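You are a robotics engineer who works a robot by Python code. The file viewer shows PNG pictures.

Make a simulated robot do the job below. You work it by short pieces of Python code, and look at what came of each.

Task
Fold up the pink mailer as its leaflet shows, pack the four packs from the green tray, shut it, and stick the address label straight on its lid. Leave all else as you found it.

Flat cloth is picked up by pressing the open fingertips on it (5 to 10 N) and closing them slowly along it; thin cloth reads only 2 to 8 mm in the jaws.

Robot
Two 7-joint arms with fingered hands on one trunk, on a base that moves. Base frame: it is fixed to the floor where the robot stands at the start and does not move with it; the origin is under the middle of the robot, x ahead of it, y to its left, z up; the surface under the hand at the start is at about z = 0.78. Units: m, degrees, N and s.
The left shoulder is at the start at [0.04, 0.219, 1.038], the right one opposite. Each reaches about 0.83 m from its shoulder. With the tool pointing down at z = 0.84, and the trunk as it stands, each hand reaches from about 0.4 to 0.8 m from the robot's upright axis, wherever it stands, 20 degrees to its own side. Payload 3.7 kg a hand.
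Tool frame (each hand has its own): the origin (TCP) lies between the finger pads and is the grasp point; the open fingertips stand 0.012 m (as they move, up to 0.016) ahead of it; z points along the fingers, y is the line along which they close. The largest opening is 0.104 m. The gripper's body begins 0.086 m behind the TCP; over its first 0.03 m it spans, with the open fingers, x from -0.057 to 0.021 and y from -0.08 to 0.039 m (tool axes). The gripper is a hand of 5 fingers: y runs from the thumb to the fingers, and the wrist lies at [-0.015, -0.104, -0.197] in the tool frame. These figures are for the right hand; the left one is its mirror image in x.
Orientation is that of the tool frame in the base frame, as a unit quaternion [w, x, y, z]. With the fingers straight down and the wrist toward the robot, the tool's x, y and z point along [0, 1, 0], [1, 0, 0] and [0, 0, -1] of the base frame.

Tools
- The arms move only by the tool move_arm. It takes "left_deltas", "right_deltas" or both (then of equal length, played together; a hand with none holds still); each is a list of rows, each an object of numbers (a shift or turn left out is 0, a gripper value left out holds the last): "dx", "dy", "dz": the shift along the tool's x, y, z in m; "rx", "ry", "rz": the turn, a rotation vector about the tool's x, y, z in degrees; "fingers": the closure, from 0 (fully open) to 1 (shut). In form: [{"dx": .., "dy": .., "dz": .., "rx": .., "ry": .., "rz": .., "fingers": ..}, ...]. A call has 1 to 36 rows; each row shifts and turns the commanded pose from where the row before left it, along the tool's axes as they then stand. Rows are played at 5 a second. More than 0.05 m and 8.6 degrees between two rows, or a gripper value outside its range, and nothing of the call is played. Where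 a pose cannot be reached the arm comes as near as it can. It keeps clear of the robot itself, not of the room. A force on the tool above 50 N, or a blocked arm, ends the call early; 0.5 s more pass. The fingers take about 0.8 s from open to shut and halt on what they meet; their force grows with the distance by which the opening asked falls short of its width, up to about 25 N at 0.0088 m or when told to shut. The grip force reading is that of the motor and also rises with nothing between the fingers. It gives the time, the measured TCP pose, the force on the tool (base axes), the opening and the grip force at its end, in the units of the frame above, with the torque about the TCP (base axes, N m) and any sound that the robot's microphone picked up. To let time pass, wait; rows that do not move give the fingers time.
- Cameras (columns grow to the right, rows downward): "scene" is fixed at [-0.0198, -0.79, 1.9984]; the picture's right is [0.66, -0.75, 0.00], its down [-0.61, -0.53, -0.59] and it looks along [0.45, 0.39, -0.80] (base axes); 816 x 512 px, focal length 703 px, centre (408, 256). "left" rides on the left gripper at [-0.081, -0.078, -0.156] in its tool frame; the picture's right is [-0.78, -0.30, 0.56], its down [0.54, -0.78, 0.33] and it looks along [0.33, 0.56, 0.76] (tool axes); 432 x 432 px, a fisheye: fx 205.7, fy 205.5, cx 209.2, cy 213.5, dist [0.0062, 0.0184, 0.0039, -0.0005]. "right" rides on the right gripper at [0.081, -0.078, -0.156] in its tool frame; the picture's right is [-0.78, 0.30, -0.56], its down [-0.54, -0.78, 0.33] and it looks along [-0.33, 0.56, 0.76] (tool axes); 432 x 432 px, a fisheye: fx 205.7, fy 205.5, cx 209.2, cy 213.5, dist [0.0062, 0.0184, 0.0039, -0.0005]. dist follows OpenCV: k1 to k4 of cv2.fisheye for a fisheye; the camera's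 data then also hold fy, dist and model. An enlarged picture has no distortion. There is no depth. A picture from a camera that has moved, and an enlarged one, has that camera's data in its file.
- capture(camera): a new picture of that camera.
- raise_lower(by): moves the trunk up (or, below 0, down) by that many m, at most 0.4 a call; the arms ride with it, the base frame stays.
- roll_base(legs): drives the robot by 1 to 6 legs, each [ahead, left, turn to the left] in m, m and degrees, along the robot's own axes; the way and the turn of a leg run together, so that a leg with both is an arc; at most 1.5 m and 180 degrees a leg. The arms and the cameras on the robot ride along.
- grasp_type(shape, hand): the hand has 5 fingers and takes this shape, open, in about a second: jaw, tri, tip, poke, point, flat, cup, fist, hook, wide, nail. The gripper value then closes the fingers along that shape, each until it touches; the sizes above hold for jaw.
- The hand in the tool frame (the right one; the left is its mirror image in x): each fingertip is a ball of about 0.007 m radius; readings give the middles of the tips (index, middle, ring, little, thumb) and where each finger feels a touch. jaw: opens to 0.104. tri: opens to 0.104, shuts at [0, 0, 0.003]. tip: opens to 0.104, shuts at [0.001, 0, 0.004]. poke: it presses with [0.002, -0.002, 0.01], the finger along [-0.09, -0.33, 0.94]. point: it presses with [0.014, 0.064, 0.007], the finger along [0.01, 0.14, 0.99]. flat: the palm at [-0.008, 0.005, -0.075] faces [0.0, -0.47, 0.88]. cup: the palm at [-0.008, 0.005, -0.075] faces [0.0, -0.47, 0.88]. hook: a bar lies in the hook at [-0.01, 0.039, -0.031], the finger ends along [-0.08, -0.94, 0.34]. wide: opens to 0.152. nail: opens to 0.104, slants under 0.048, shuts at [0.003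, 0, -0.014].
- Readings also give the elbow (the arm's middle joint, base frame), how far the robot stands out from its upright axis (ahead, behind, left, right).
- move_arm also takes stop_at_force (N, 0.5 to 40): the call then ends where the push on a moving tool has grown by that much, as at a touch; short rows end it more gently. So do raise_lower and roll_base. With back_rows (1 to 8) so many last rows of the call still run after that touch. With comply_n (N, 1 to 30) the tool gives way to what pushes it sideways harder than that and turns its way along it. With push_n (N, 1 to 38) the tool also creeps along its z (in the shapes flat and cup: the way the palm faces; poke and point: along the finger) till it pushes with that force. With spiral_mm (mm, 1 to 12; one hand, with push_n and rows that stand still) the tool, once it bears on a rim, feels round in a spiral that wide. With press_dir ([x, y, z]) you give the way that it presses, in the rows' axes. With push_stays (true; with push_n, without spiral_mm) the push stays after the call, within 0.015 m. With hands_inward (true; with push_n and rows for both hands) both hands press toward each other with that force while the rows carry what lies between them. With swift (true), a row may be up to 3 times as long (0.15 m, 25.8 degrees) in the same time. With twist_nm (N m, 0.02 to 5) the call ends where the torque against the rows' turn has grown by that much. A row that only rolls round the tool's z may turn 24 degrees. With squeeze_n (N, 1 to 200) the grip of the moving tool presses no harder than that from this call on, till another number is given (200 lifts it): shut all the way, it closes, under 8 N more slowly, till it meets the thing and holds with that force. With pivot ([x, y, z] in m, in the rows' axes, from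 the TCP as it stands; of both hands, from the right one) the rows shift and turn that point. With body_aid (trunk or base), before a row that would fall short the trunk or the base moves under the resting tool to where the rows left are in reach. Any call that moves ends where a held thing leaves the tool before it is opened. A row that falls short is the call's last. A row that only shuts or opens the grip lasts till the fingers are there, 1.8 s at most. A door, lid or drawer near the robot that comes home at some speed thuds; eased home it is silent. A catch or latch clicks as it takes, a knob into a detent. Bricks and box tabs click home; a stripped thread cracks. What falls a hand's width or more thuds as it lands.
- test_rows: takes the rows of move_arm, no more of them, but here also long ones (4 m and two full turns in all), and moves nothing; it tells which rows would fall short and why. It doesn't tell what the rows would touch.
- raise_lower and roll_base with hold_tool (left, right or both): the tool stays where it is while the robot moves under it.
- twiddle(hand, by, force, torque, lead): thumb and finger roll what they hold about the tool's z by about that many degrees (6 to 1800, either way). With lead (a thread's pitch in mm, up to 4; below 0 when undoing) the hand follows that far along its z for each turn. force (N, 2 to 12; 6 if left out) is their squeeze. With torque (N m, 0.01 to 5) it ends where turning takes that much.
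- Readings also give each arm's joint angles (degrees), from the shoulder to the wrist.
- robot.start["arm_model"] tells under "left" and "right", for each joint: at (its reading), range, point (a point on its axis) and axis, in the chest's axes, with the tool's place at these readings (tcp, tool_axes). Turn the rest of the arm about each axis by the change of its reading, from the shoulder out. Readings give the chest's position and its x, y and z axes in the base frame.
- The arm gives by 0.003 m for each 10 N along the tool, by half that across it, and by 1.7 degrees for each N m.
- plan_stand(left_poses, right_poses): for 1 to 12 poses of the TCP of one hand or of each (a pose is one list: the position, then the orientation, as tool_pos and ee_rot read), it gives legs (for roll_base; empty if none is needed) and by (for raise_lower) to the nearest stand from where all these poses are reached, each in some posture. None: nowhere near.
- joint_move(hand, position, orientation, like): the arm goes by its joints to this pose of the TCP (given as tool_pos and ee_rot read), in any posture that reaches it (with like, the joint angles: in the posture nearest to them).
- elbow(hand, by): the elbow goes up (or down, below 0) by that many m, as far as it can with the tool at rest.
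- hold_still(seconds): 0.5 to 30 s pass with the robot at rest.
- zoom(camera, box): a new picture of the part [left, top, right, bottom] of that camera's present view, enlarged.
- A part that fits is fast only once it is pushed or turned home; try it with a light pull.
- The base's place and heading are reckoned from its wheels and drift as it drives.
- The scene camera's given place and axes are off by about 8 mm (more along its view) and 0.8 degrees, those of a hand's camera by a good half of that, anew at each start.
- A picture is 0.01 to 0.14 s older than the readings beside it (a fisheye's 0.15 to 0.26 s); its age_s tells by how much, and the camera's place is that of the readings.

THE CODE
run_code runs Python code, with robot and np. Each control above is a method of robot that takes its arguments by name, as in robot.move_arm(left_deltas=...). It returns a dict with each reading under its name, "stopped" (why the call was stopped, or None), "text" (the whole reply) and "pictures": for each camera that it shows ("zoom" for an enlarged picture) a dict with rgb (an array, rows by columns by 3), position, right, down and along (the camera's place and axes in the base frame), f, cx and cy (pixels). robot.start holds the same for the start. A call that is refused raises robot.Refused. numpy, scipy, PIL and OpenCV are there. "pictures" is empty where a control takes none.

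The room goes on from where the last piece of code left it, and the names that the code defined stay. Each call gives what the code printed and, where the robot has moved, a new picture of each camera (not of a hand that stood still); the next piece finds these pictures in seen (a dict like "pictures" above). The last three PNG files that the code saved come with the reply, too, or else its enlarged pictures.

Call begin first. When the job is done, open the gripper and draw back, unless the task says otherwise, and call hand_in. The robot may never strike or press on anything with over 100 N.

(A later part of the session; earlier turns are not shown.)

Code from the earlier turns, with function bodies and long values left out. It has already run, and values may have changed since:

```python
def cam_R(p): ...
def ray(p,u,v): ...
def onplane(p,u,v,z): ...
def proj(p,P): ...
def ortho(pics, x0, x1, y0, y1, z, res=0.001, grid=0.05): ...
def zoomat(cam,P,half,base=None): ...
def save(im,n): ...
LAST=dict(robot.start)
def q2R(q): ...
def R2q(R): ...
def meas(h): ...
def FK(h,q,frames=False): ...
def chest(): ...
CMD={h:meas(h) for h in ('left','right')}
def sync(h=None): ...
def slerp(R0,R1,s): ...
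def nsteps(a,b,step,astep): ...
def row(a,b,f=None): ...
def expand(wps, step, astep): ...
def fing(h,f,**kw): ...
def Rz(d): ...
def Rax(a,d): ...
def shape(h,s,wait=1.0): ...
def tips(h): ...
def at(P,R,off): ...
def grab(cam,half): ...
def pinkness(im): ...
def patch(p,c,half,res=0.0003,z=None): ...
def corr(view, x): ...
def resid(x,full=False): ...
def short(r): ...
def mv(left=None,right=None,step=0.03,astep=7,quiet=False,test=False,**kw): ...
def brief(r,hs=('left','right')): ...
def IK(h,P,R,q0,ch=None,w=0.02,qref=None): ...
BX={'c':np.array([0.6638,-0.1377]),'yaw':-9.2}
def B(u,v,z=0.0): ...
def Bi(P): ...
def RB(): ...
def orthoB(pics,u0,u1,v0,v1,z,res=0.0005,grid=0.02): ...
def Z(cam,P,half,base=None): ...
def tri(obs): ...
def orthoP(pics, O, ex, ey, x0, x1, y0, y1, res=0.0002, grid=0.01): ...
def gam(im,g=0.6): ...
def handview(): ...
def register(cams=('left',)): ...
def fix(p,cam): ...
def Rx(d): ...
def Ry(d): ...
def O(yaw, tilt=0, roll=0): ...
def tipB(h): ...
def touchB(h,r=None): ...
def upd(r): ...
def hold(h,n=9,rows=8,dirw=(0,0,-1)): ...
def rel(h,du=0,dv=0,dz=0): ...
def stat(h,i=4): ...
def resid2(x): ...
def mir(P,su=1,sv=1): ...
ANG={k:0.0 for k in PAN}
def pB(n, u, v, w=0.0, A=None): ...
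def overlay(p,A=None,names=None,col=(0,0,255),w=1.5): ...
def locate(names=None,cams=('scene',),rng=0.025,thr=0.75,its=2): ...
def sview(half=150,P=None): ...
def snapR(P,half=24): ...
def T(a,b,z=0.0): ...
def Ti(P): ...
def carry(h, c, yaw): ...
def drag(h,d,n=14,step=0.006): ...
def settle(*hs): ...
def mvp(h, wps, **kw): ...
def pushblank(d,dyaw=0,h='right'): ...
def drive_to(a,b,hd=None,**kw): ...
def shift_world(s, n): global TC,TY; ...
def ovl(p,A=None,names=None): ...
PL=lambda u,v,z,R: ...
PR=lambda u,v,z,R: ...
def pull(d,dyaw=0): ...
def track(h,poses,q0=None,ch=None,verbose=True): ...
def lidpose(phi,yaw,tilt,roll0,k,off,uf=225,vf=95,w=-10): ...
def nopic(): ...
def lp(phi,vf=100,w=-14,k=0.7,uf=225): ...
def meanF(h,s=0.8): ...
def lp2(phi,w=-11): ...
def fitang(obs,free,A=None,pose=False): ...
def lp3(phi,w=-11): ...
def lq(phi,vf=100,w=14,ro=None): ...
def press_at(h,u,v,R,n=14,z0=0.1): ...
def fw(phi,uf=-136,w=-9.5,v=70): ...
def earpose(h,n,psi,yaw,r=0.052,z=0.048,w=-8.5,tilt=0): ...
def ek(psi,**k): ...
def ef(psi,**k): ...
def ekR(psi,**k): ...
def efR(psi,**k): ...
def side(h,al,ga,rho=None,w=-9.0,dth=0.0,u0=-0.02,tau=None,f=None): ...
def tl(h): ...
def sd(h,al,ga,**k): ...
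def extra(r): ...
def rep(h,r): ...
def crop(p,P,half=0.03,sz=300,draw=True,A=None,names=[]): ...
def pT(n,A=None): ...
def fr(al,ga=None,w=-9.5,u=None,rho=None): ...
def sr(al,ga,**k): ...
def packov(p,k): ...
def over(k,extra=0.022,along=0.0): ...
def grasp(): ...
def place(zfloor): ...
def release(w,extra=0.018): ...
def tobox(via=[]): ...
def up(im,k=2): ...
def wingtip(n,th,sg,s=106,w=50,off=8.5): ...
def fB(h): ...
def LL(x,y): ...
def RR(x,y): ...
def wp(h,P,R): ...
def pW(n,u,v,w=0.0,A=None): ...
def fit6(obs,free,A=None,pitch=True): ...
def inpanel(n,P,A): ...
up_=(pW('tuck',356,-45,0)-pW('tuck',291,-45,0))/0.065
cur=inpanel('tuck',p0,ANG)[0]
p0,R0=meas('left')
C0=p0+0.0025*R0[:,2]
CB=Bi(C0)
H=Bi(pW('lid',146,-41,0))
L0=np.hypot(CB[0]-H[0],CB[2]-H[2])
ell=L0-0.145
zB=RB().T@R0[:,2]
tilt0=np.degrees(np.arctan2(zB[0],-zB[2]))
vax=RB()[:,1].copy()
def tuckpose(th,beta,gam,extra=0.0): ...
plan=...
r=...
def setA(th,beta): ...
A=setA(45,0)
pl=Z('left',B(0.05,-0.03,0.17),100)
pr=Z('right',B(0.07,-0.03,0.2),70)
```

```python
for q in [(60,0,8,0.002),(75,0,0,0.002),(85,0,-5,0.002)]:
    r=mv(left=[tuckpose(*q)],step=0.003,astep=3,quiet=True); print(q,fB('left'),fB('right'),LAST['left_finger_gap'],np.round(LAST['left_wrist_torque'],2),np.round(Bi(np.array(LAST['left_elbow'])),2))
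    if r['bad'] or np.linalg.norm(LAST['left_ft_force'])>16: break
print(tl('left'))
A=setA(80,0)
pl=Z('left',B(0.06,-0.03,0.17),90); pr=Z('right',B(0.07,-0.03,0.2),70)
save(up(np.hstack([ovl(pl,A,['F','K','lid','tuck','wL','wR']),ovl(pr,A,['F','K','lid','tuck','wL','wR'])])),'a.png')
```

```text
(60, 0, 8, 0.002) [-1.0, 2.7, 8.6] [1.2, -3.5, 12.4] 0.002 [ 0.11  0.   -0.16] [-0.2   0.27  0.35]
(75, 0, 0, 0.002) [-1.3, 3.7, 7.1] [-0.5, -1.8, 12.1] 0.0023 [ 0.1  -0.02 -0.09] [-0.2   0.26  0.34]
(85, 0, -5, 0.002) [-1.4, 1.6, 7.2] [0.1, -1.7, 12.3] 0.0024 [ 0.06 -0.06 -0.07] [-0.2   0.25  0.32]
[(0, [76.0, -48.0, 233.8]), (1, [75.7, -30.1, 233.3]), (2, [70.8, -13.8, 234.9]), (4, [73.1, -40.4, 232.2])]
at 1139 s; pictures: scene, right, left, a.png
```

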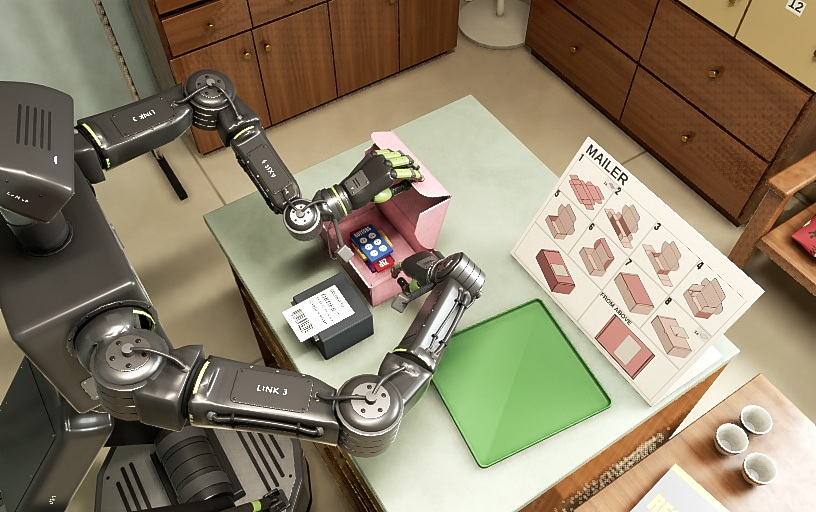

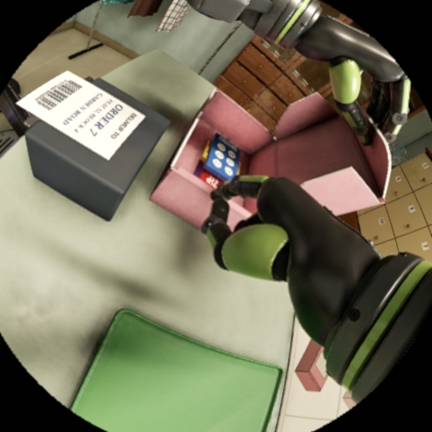

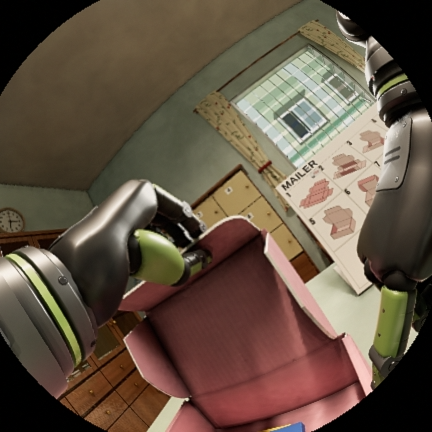

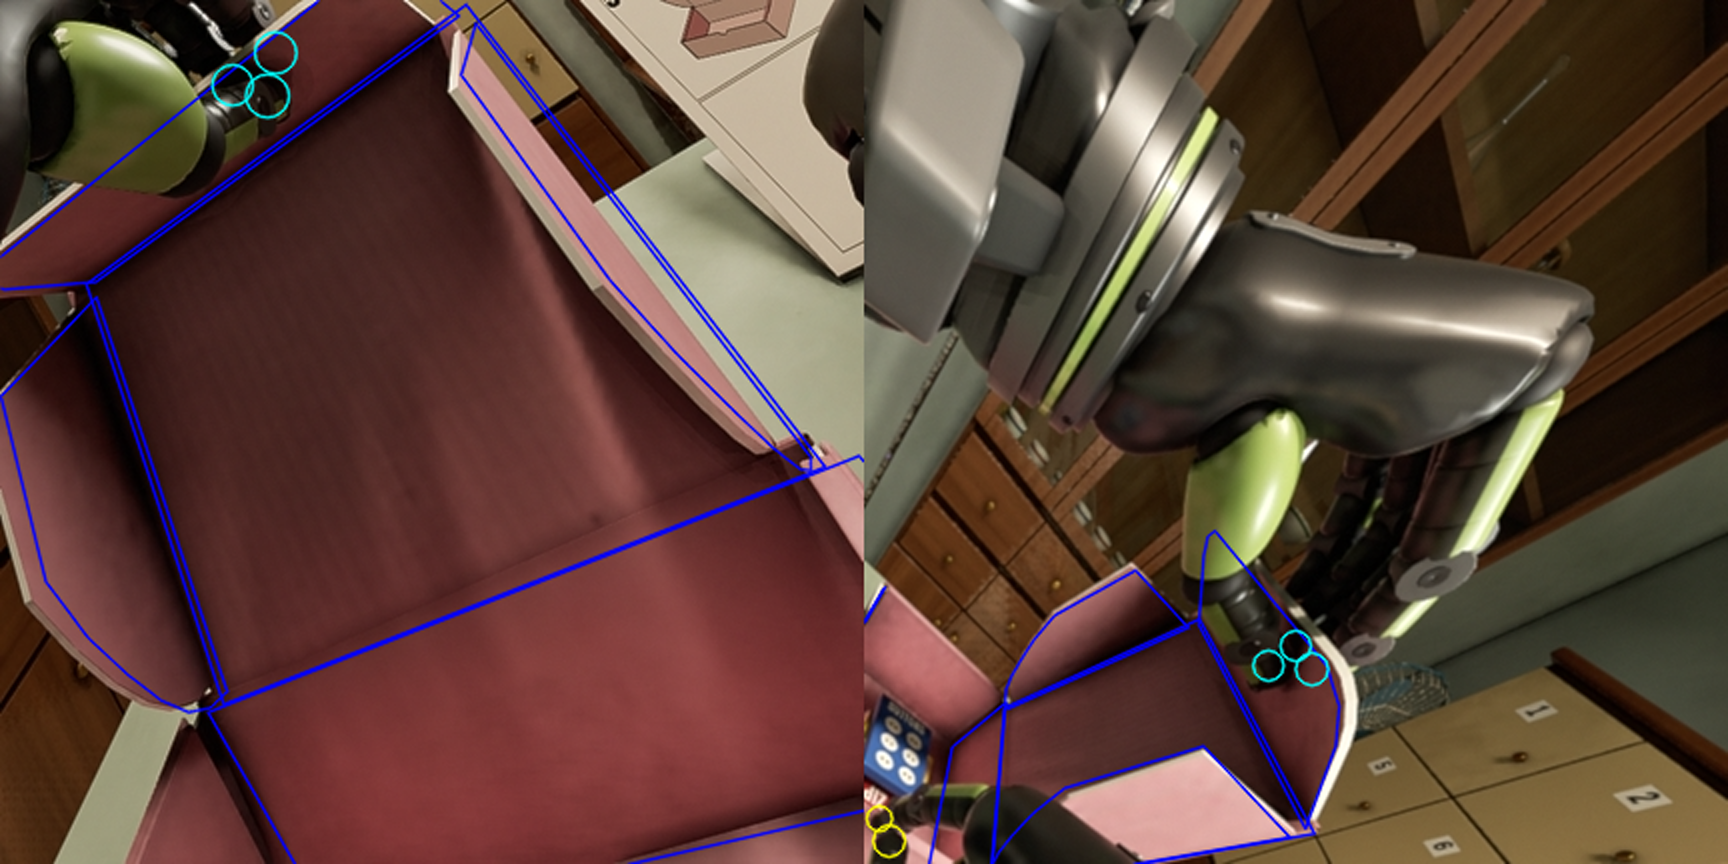

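```python
for q in [(97,0,-10,0.002),(110,0,-16,0.002)]:
    r=mv(left=[tuckpose(*q)],step=0.003,astep=3,quiet=True); print(q,fB('left'),fB('right'),LAST['left_finger_gap'],np.round(LAST['left_wrist_torque'],2),np.round(Bi(np.array(LAST['left_elbow'])),2))
    if r['bad'] or np.linalg.norm(LAST['left_ft_force'])>16: break
print(tl('left'),tl('right'))
A=setA(102,0)
pl=Z('left',B(0.06,-0.03,0.17),100); pr=Z('right',B(0.07,-0.03,0.17),70)
save(up(np.hstack([ovl(pl,A,['F','K','lid','tuck','wL','wR']),ovl(pr,A,['F','K','lid','tuck','wL','wR'])])),'a.png')
ps=Z('scene',B(0.03,0,0.13),110); save(ovl(ps,A,['F','K','lid','tuck','wL','wR']),'b.png')
```

```text
(97, 0, -10, 0.002) [-0.9, 3.1, 6.1] [-0.3, -0.8, 12.4] 0.0023 [ 0.01 -0.11 -0.04] [-0.2   0.25  0.31]
(110, 0, -16, 0.002) [-0.4, 2.7, 5.5] [-0.9, 0.6, 13.0] 0.0026 [-0.01 -0.16 -0.02] [-0.2   0.24  0.3 ]
[(0, [76.4, -47.3, 215.1]), (1, [77.3, -32.4, 214.6]), (2, [72.2, -14.3, 214.8]), (4, [72.8, -39.8, 211.4])] [(0, [-25.1, -107.7, 75.5])]
at 1141 s; pictures: scene, right, left, a.png, b.png
```

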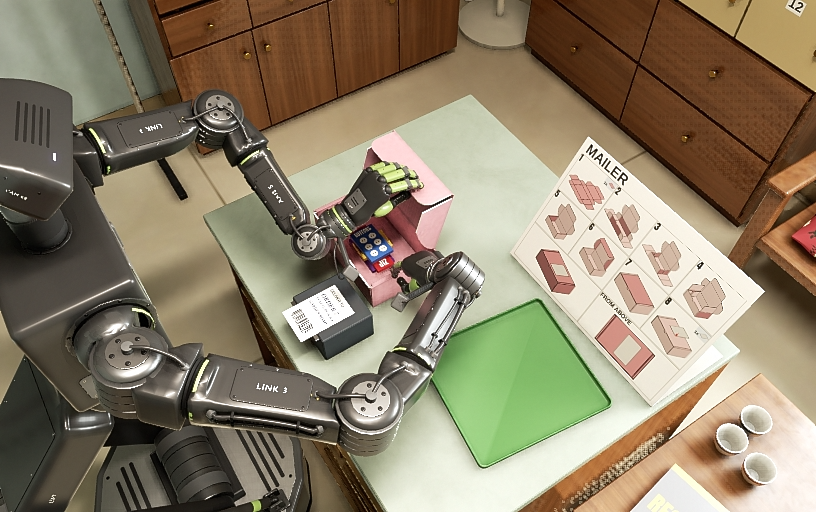

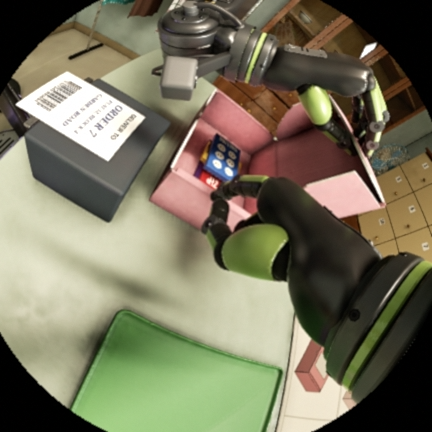

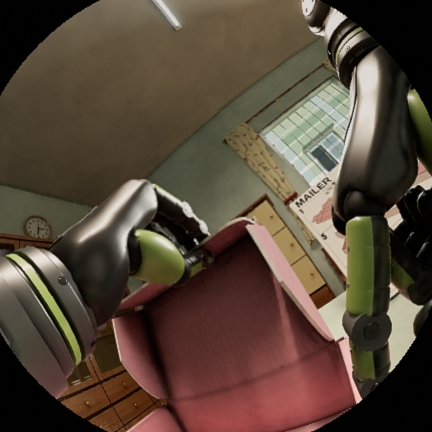

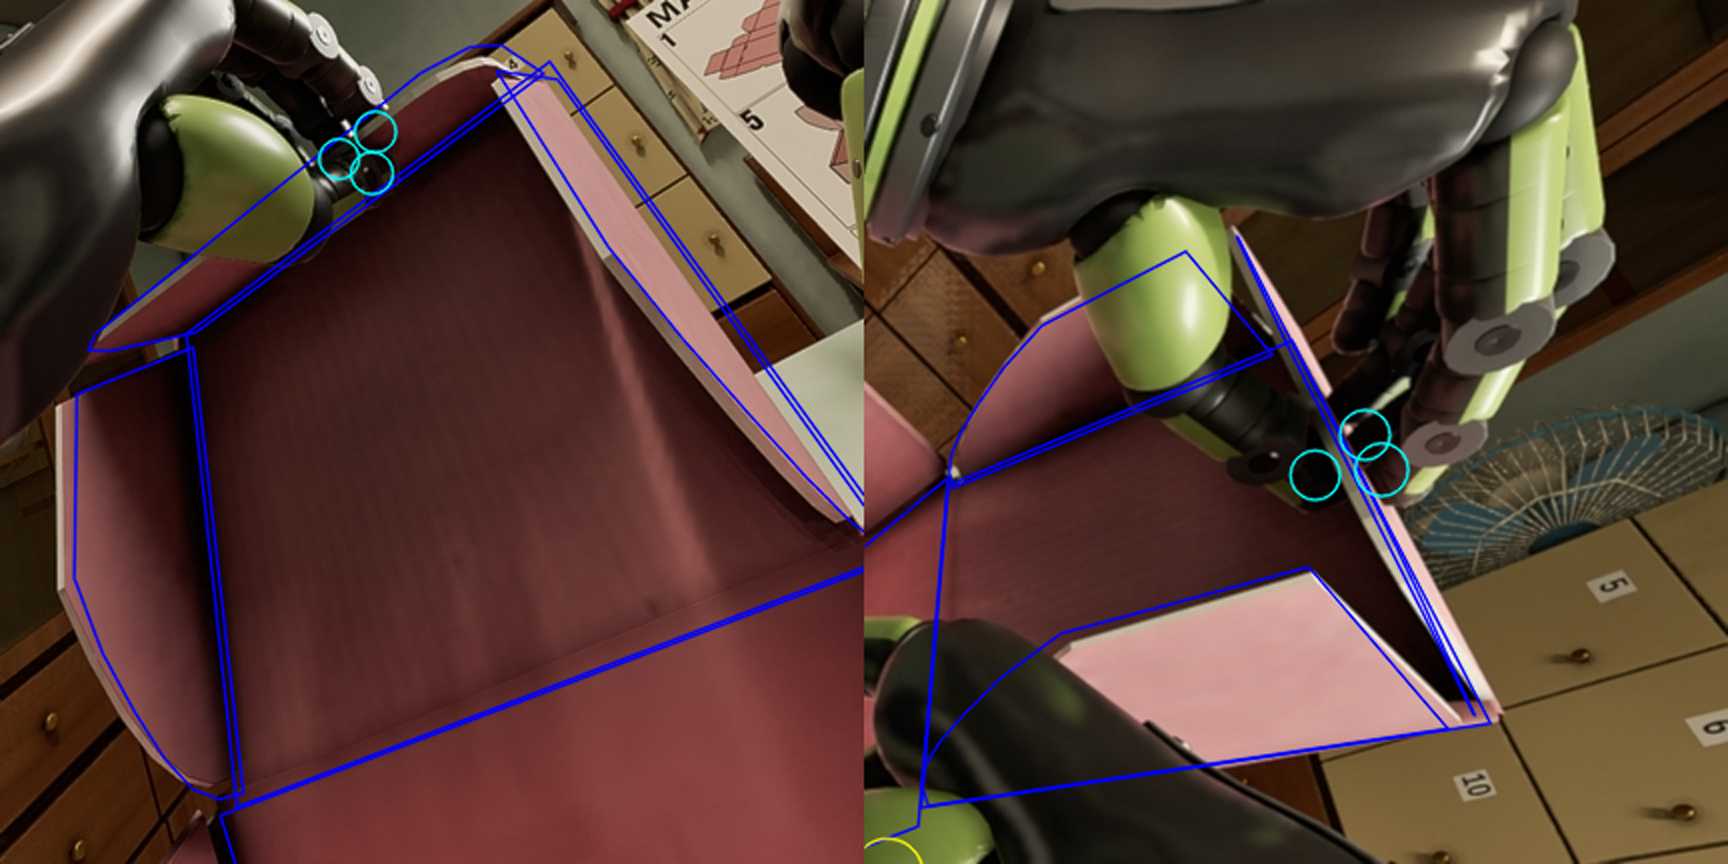

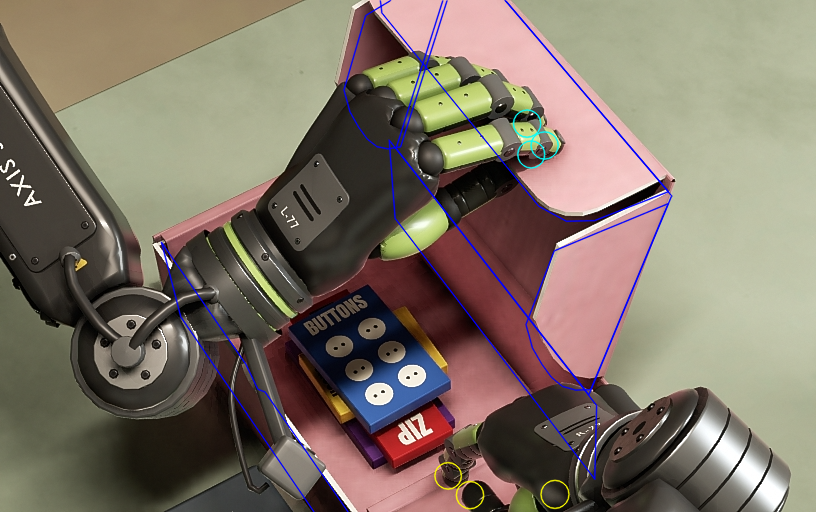

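```python
for q in [(95,1,-10,0.002),(80,3,-5,0.002),(70,4,-3,0.001)]:
    r=mv(left=[tuckpose(*q)],step=0.004,astep=4,quiet=True); print(q,fB('left'))
r=mv(left=[(None,None,0.9),(None,None,0.75),(None,None,0.55),(None,None,0.3),(None,None)],quiet=True)
P,R=CMD['left']
r=mv(left=[(P-R[:,2]*0.06,None),(B(-0.07,0.0,0.30),O(-5,25)),(B(-0.09,0.12,0.24),O(-30,15),0.0)],step=0.015,quiet=True); settle('left')
stat('right',0)
A=dict(ANG); A['tuck']=65; A['lid']=-8
pl=Z('left',B(0.03,0,0.14),100); pr=Z('right',B(0.05,0,0.15),80)
save(up(np.hstack([ovl(pl,A,['F','K','lid','tuck','wL','wR']),ovl(pr,A,['F','K','lid','tuck','wL','wR'])])),'a.png')
```

```text
(95, 1, -10, 0.002) [-0.8, 1.3, 3.1]
(80, 3, -5, 0.002) [-0.3, 2.1, 2.5]
(70, 4, -3, 0.001) [0.9, 1.5, -0.5]
r tip [-22.5, -115.5, 79.7] F [0.2, -1.6, 11.5] touch [(0, [-24.7, -108.8, 74.6])]
at 1154 s; pictures: scene, left, a.png
```

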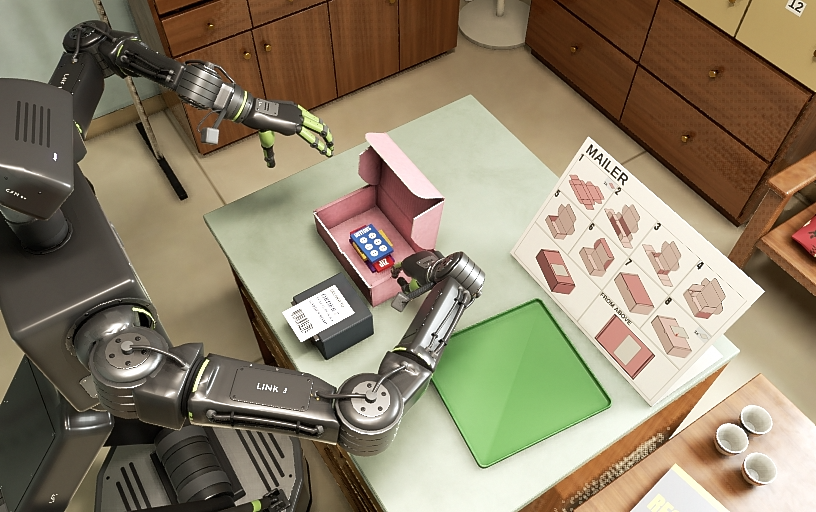

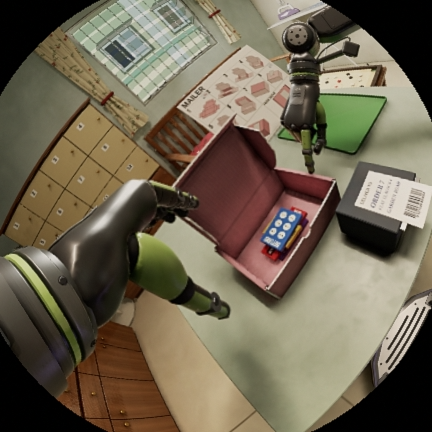

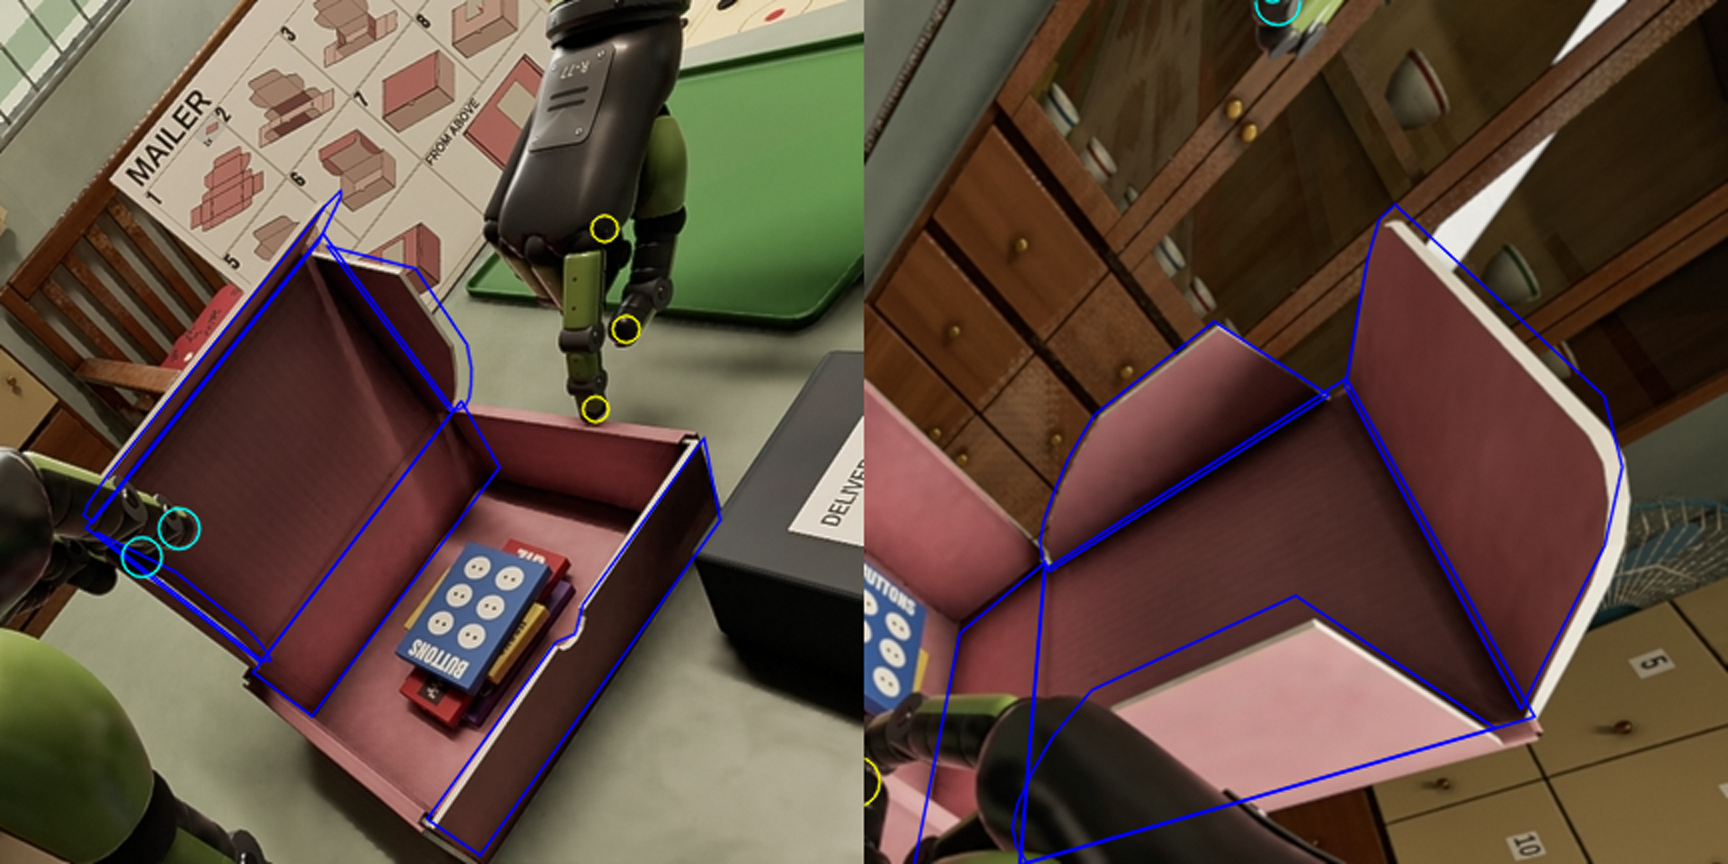

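```python
obs=[(pl,'F',-146,112.5,0,*LL(434,822)),(pl,'F',-146,-112.5,0,*LL(697,441)),(pl,'K',146,112.5,0,*LL(249,675)),(pl,'K',146,-112.5,0,*LL(451,406)),(pl,'wR',262,-166,0,*LL(403,275)),(pl,'base',-75,-116,-1.5,*LL(716,520)),
 (pr,'wL',262,166,0,*RR(1216,327)),(pr,'wR',262,-166,0,*RR(1314,622)),(pr,'lid',291,-104.5,0,*RR(1538,728)),(pr,'tuck',356,79,0,*RR(1390,222)),(pr,'K',146,112.5,0,*RR(1045,552))]
A=fit6(obs,['lid','wR','wL','K','tuck'],A,pitch=False); ANG.update(A)
stat('right',0)
VH=-25
def lidA(phi,th=None):
    A=dict(ANG); A['K']=90.7; A['lid']=180-phi-A['K']
    if th is not None: A['tuck']=th
    return A
def FT(f): return np.array([0.002,0.0593-0.052*f,0.004])
def TT(f): return np.array([0.0,-0.0601+0.052*f,0.0027])
def fingerpose(phi,s,tilt,f,off=9.0):
    R=O(0,tilt); return (at(pW('lid',146+s,VH,-off,lidA(phi)),R,FT(f)),R,f)
phi0=180-ANG['K']-ANG['lid']; print(phi0)
pre=fingerpose(phi0,126,-6,0.15,22)
track('left',[(pre[0]+[0,0,0.06],pre[1]),pre[:2]]+[fingerpose(ph,126,t,0.15)[:2] for ph,t in ((90,-5),(70,0),(55,3),(38,7))]);
r=mvp('left',[(B(-0.04,0.02,0.30),O(-5,10),0.15),(pre[0]+[0,0,0.085],O(0,0),0.15),(pre[0]+[0,0,0.03],pre[1],0.15)],step=0.025)
r=mv(left=[pre],step=0.005,stop_at_force=2,quiet=True)
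if not r['bad']:
    for phs in ((phi0,90,80,72),(64,55)):
        r=mv(left=[fingerpose(ph,126,np.interp(ph,[38,55,70,90,100],[7,3,0,-5,-6]),0.15) for ph in phs],step=0.005,stop_at_force=4,quiet=True); print(fB('left'),tl('left'),fB('right'))
        if r['bad']: break
A=lidA(55)
pl=Z('left',B(0.02,0,0.11),100); pr=Z('right',B(0.02,0,0.12),90)
save(up(np.hstack([ovl(pl,A,['F','K','lid','tuck','wL','wR']),ovl(pr,A,['F','K','lid','tuck','wL','wR'])])),'a.png')
ps=Z('scene',B(0.0,0,0.1),100); save(ovl(ps,A,[]),'b.png')
```

```text
{'lid': -9.6, 'wR': 93.7, 'wL': 101.9, 'K': 90.9, 'tuck': 69.9} res [-1.6, 1.1, -0.5, -1.4, -0.5, 2.1, -1.2, -0.4, -1.0, -3.6, 1.4, -2.1, 3.7, -1.4, 1.7, -3.7, 0.4, -0.4, -1.1, -2.7, 0.7, 4.2] [ 0.5995 -0.146 ] yaw -15.17 pitch 0.0
r tip [-27.3, -117.7, 79.7] F [0.1, -1.6, 11.5] touch [(0, [-29.3, -110.9, 74.6])]
98.66660874596657
[ 97   4 -80  60  65 -86  55] err 0 mm 0 d elbow [-0.19  0.22  0.4 ] wrist [-0.02 -0.01  0.47]
[ 90   5 -80  64  59 -83  58] err 0 mm 0 d elbow [-0.19  0.22  0.36] wrist [-0.02 -0.01  0.41]
[ 91   9 -82  75  60 -85  65] err 0 mm 0 d elbow [-0.19  0.25  0.37] wrist [-0.06 -0.01  0.41]
[ 92  14 -86  92  55 -87  78] err 0 mm 0 d elbow [-0.19  0.27  0.37] wrist [-0.12 -0.01  0.4 ]
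[ 90  15 -88 102  51 -89  86] err 0 mm 0 d elbow [-0.2   0.28  0.36] wrist [-0.16 -0.01  0.37]
[ 85  16 -89 110  41 -94  92] err 0 mm 0 d elbow [-0.2   0.28  0.33] wrist [-0.2  -0.01  0.34]
[1.4, 0.4, 0.2] [(0, [39.2, -34.6, 193.4]), (1, [38.0, -17.3, 192.6])] [0.1, -1.7, 11.0]
[2.0, 0.2, -0.3] [(0, [4.8, -33.1, 178.4]), (1, [4.7, -15.4, 178.4])] [0.2, -2.6, 12.2]
at 1166 s; pictures: scene, right, left, a.png, b.png
```

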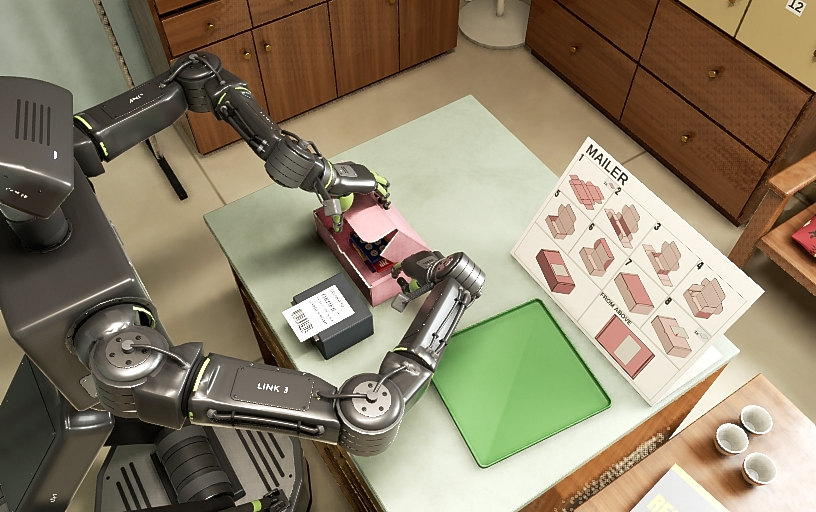

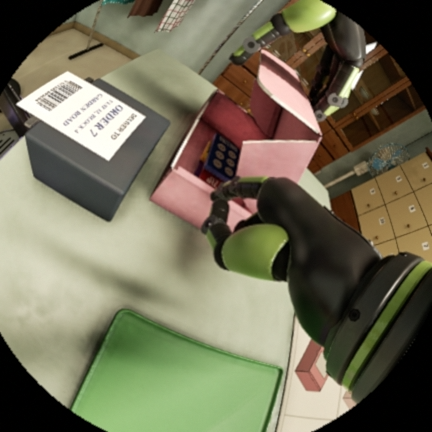

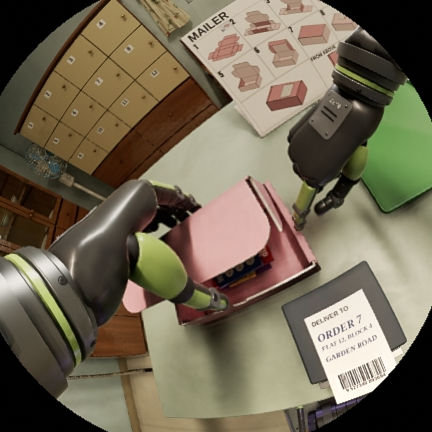

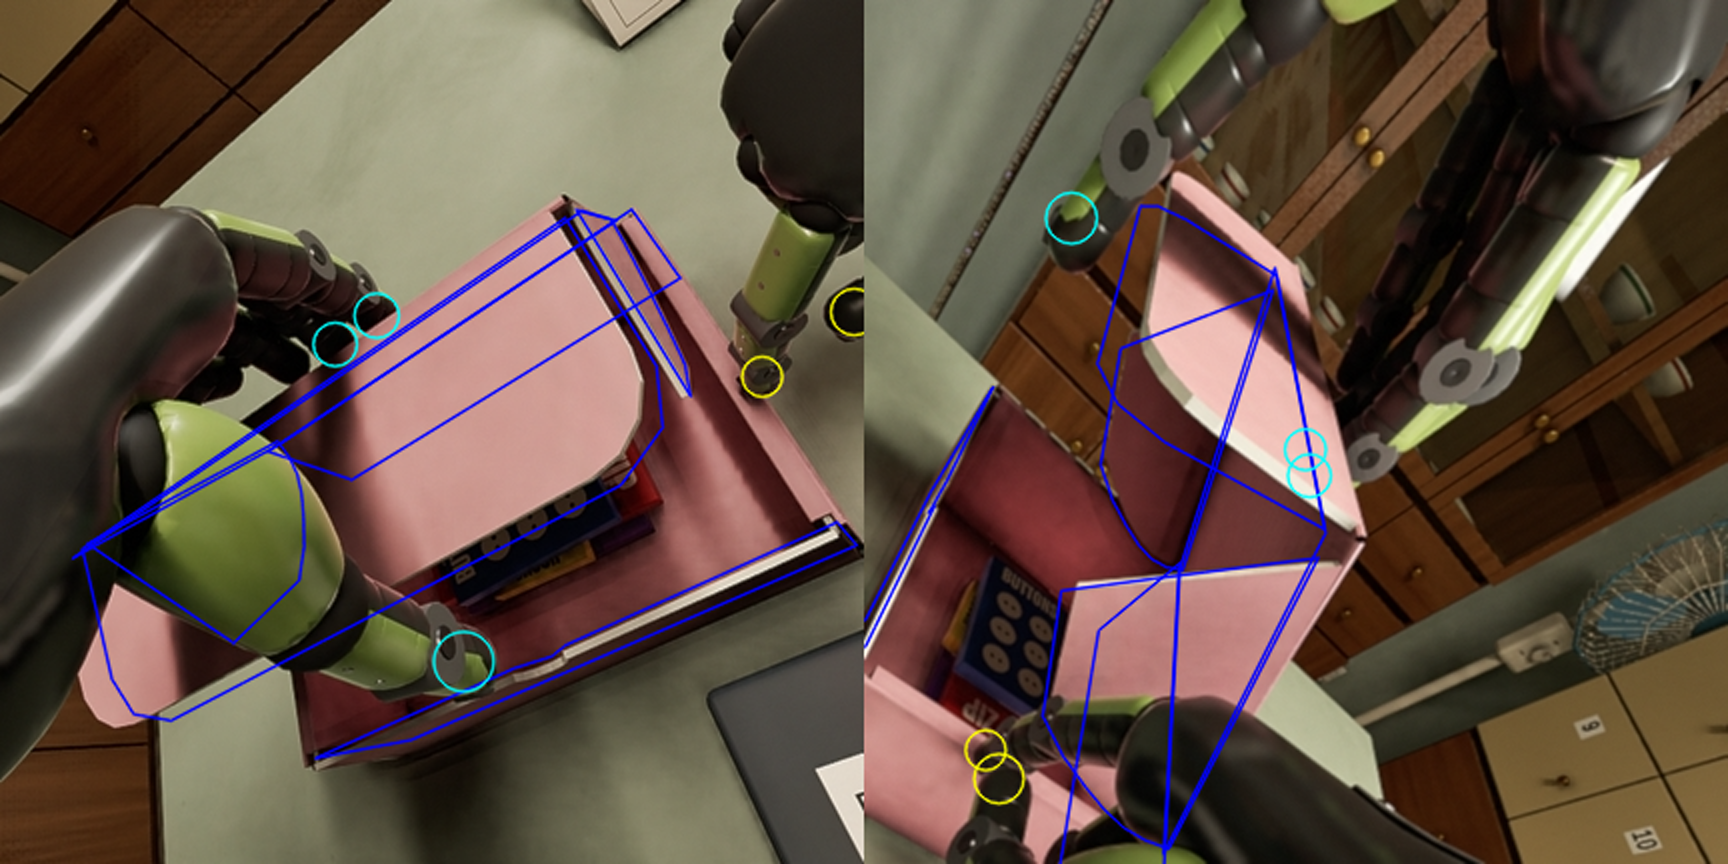

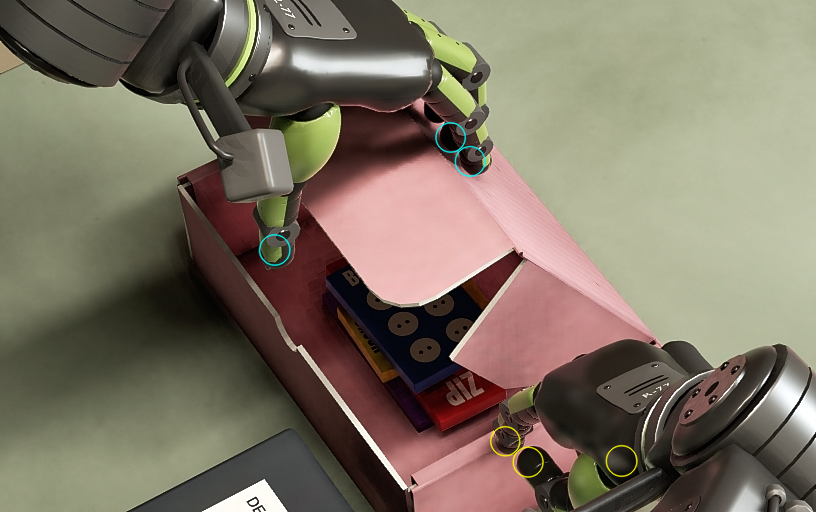

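```python
obs=[(pl,'lid',291,-104.5,0,*LL(565,197)),(pl,'tuck',356,-79,0,*LL(604,472)),(pl,'tuck',336,-100,0,*LL(642,378)),(pl,'wR',262,-166,0,*LL(686,397)),(pl,'F',-146,-112.5,0,*LL(838,532)),(pl,'F',-146,112.5,0,*LL(315,766)),(pl,'tuck',356,79,0,*LL(125,727)),(pl,'base',-75,-116,-1.5,*LL(862,549)),
 (pr,'lid',291,-104.5,0,*RR(1362,540)),(pr,'wR',262,-166,0,*RR(1077,582)),(pr,'tuck',336,-100,0,*RR(1190,402)),(pr,'F',-146,112.5,0,*RR(996,389))]
A=fit6(obs,['lid','wR','K','tuck','F'],A,pitch=False); print(180-A['K']-A['lid'],inpanel('lid',tips('left')[0],A),inpanel('lid',tips('left')[1],A),inpanel('tuck',tips('left')[4],A))
save(up(np.hstack([ovl(pl,A,['F','K','lid','tuck','wR']),ovl(pr,A,['F','K','lid','tuck','wR'])])),'a.png')
print(LAST['left_joint angles'],robot.start['arm_model']['left'].keys() if isinstance(robot.start['arm_model']['left'],dict) else '')
print(np.round(LAST['left_fingertips'],4))
```

```text
{'lid': 29.2, 'wR': 94.5, 'K': 93.7, 'tuck': 64.8, 'F': 85.6} res [0.8, 0.7, -1.8, 1.4, -1.2, -5.4, -0.1, -0.6, -0.6, -0.6, -0.7, -2.3, 2.9, -1.8, 1.2, -0.8, -4.4, -3.9, -2.5, -1.1, 2.8, 0.0, -2.3, -2.5] [ 0.601  -0.1453] yaw -15.5 pitch 0.0
57.09886610686848 [270.7 -35.   -7. ] [271.  -17.6  -7. ] [378.2 -29.5   5.3]
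[88.2, 15.9, -86.0, 102.7, 49.2, -90.6, 85.1] dict_keys(['at', 'range', 'point', 'axis', 'slides', 'tcp', 'tool_axes'])
[[-0.0063  0.0505  0.0044]
 [ 0.0111  0.0504  0.0041]
 [ 0.0277  0.0523 -0.0003]
 [ 0.0418  0.0504 -0.0167]
 [-0.0005 -0.0521  0.0027]]
at 1166 s; pictures: a.png
```

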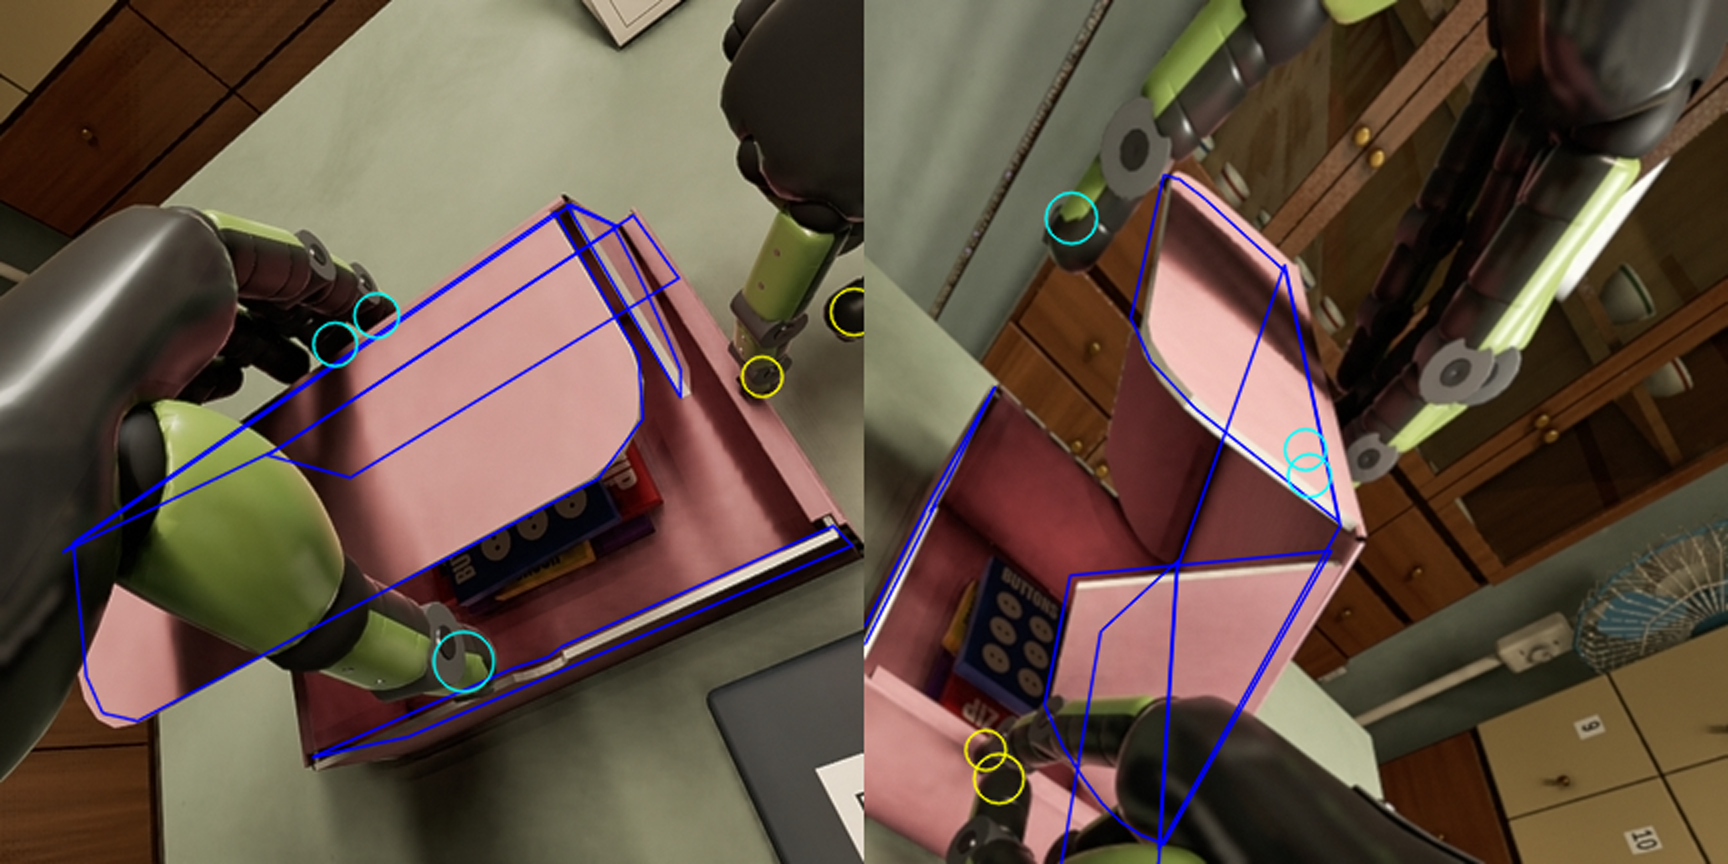

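```python
ANG.update({k:A[k] for k in('F','wR','tuck')})
BX['c']=np.array([0.6000,-0.1452]); BX['yaw']=-15.4
def lidA(phi,th=None):
    A=dict(ANG); A['K']=91.5; A['lid']=180-phi-A['K']
    if th is not None: A['tuck']=th
    return A
from scipy.optimize import brentq
FG=0.52
def fork(phi,th,lev,f=FG,offF=7.5,offT=8.5):
    A=lidA(phi,th); Pt=pW('tuck',291+lev,VH,-offT,A); d=FT(f)[1]-TT(f)[1]
    s=brentq(lambda s:np.linalg.norm(pW('lid',146+s,VH,-offF,A)-Pt)-d,40,143 if th<80 else 135)
    Pf=pW('lid',146+s,VH,-offF,A); y=RB().T@(Pf-Pt); tilt=np.degrees(np.arctan2(y[2],y[0]))+np.degrees(np.arctan2(FT(f)[2]-TT(f)[2],d))
    R=O(0,tilt); return (at(Pt,R,TT(f)),R,f),s,tilt
for q in [(40,60,45),(39,72,45),(38,84,44),(36,96,42),(33,106,40),(28,106,39),(22,106,37)]:
    w,s,t=fork(*q); print(q,round(s),round(t),'thumb',np.round(Bi(w[0]+w[1]@TT(FG))*1000),'tip',np.round(pB('tuck',356,0,-1.5,lidA(q[0],q[1]))*1000))
print('wall top inner',np.round(pB('F',-146,50,1.5)*1000,1))
pathA=[fingerpose(48,126,0,0.15,7.5),fingerpose(40,126,2,0.15,7.5)]
pathB=[fork(*q)[0] for q in [(40,60,45),(39,72,45),(38,84,44),(36,96,42),(33,106,40),(28,106,39),(22,106,37)]]
mv(left=pathA+pathB,test=True,step=0.01); track('left',[w[:2] for w in pathA+pathB]); print(robot.start['arm_model']['left']['range']); nopic()
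```

```text
(40, 60, 45) 125 1 thumb [-84. -25. 159.] tip [-100.    0.  145.]
(39, 72, 45) 122 9 thumb [-82. -25. 147.] tip [-95.   0. 130.]
(38, 84, 44) 116 14 thumb [-78. -25. 137.] tip [-88.   0. 117.]
(36, 96, 42) 107 15 thumb [-73. -25. 126.] tip [-78.   0. 103.]
(33, 106, 40) 98 16 thumb [-69. -25. 116.] tip [-69.   0.  90.]
(28, 106, 39) 97 20 thumb [-72. -25. 105.] tip [-70.   0.  78.]
(22, 106, 37) 96 23 thumb [-74. -25.  91.] tip [-70.   0.  63.]
wall top inner [-78.5  50.   72.9]
every row is in reach
left fingertips at the last pose, as now bent (base frame): [[0.595, -0.176, 0.902], [0.6, -0.159, 0.902], [0.604, -0.143, 0.906], [0.6, -0.128, 0.92], [0.506, -0.145, 0.862]]
[ 90  16 -89 103  54 -89  87] err 0 mm 0 d elbow [-0.2   0.28  0.37] wrist [-0.16 -0.01  0.37]
[ 89  16 -90 108  50 -90  91] err 0 mm 0 d elbow [-0.2   0.28  0.36] wrist [-0.18 -0.01  0.36]
[ 87  16 -89 103  49 -89  87] err 0 mm 0 d elbow [-0.2   0.28  0.35] wrist [-0.16 -0.01  0.36]
[ 81  17 -86 108  36 -93  87] err 0 mm 0 d elbow [-0.2   0.28  0.32] wrist [-0.18 -0.01  0.33]
[ 72  16 -81 110  24 -96  83] err 0 mm 0 d elbow [-0.21  0.28  0.27] wrist [-0.19 -0.01  0.31]
[ 64  15 -75 109  15 -97  77] err 0 mm 0 d elbow [-0.22  0.27  0.23] wrist [-0.19 -0.01  0.3 ]
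[ 58  14 -70 108   9 -97  71] err 0 mm 0 d elbow [-0.24  0.27  0.2 ] wrist [-0.19 -0.01  0.29]
[ 43   9 -59 110  -7 -95  59] err 0 mm 0 d elbow [-0.28  0.24  0.14] wrist [-0.21 -0.01  0.27]
[ 30   4 -51 111 -21 -89  49] err 0 mm 0 d elbow [-0.33  0.21  0.1 ] wrist [-0.22 -0.01  0.25]
[[-66.0, 170.0], [-23.0, 147.0], [-147.0, 147.0], [2.0, 144.0], [-164.0, 164.0], [-115.0, 115.0], [-172.0, 172.0]]
at 1166 s; pictures: scene
```

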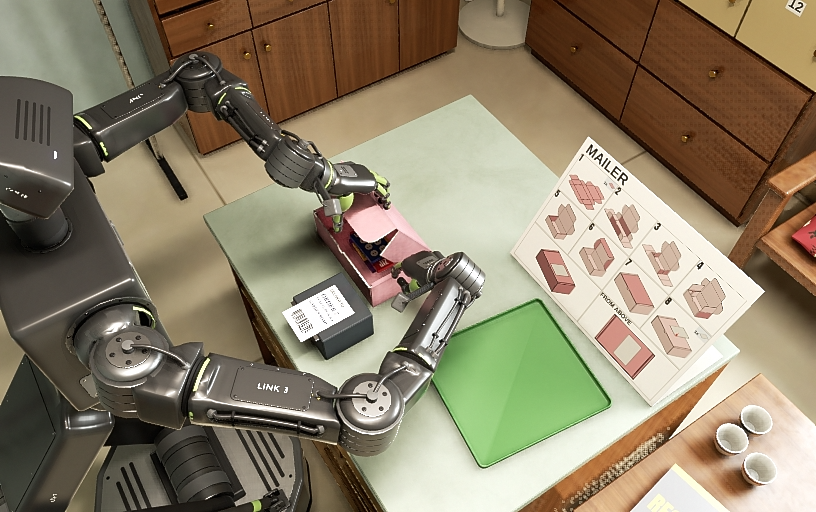

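```python
r=mv(left=pathA,step=0.005,stop_at_force=4,quiet=True); print(fB('left'),tl('left'))
if not r['bad']:
    r=mv(left=[pathB[0],(None,None)],step=0.003,quiet=True); print(fB('left'),tl('left'),LAST['left_finger_gap'])
    for w in pathB[1:5]:
        r=mv(left=[w],step=0.003,astep=2,quiet=True); print(fB('left'),tl('left'),LAST['left_finger_gap'],fB('right'))
        if r['bad'] or np.linalg.norm(LAST['left_ft_force'])>12: break
A=lidA(33,106)
pl=Z('left',B(-0.06,-0.04,0.09),80); pr=Z('right',B(-0.06,-0.06,0.10),50)
save(up(np.hstack([ovl(pl,A,['F','lid','tuck','wR']),ovl(pr,A,['F','lid','tuck','wR'])])),'a.png')
ps=Z('scene',B(-0.03,0,0.1),80); save(ovl(ps,A,[]),'b.png')
```

```text
[1.3, -0.4, 0.9] [(0, [-24.2, -33.1, 154.1]), (1, [-23.5, -16.7, 154.2])]
[0.3, -0.4, 2.5] [(0, [-10.5, -30.5, 154.7]), (4, [-86.2, -23.7, 150.8])] 0.0734
[0.3, -0.2, 1.1] [(0, [-20.4, -31.5, 151.4]), (1, [-20.5, -15.4, 150.9]), (2, [-24.7, 0.7, 155.3]), (4, [-76.0, -26.2, 142.1])] 0.0505 [0.5, -2.1, 12.0]
[-1.4, 0.1, 2.9] [(4, [-70.4, -24.4, 134.0])] 0.0432 [-0.6, -0.9, 11.4]
t=1174.2 stop=stopped in row 4 (left hand): the held thing left the tool; the commanded pose is now the measured one
 l p=[0.5522, -0.1574, 0.9178] err=[-0.8, 0.8, 1.2] 0.8d F=[-1.7, 1.0, 1.6] gap=0.0505 grip=0.0 q=[82, 17, -94, 110, 29, -89, 95]
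  left_touch: [None, None, None, None, [-0.0002, -0.0297, 0.0074]]
  right_still pressing with: 12
  right_touch: [[0.0164, 0.0678, 0.0047], None, None, None, None]
[-1.9, 0.5, 1.6] [(4, [-69.7, -24.4, 123.9])] 0.0505 [0.2, -1.1, 11.7]
at 1174 s; pictures: scene, right, left, a.png, b.png
```

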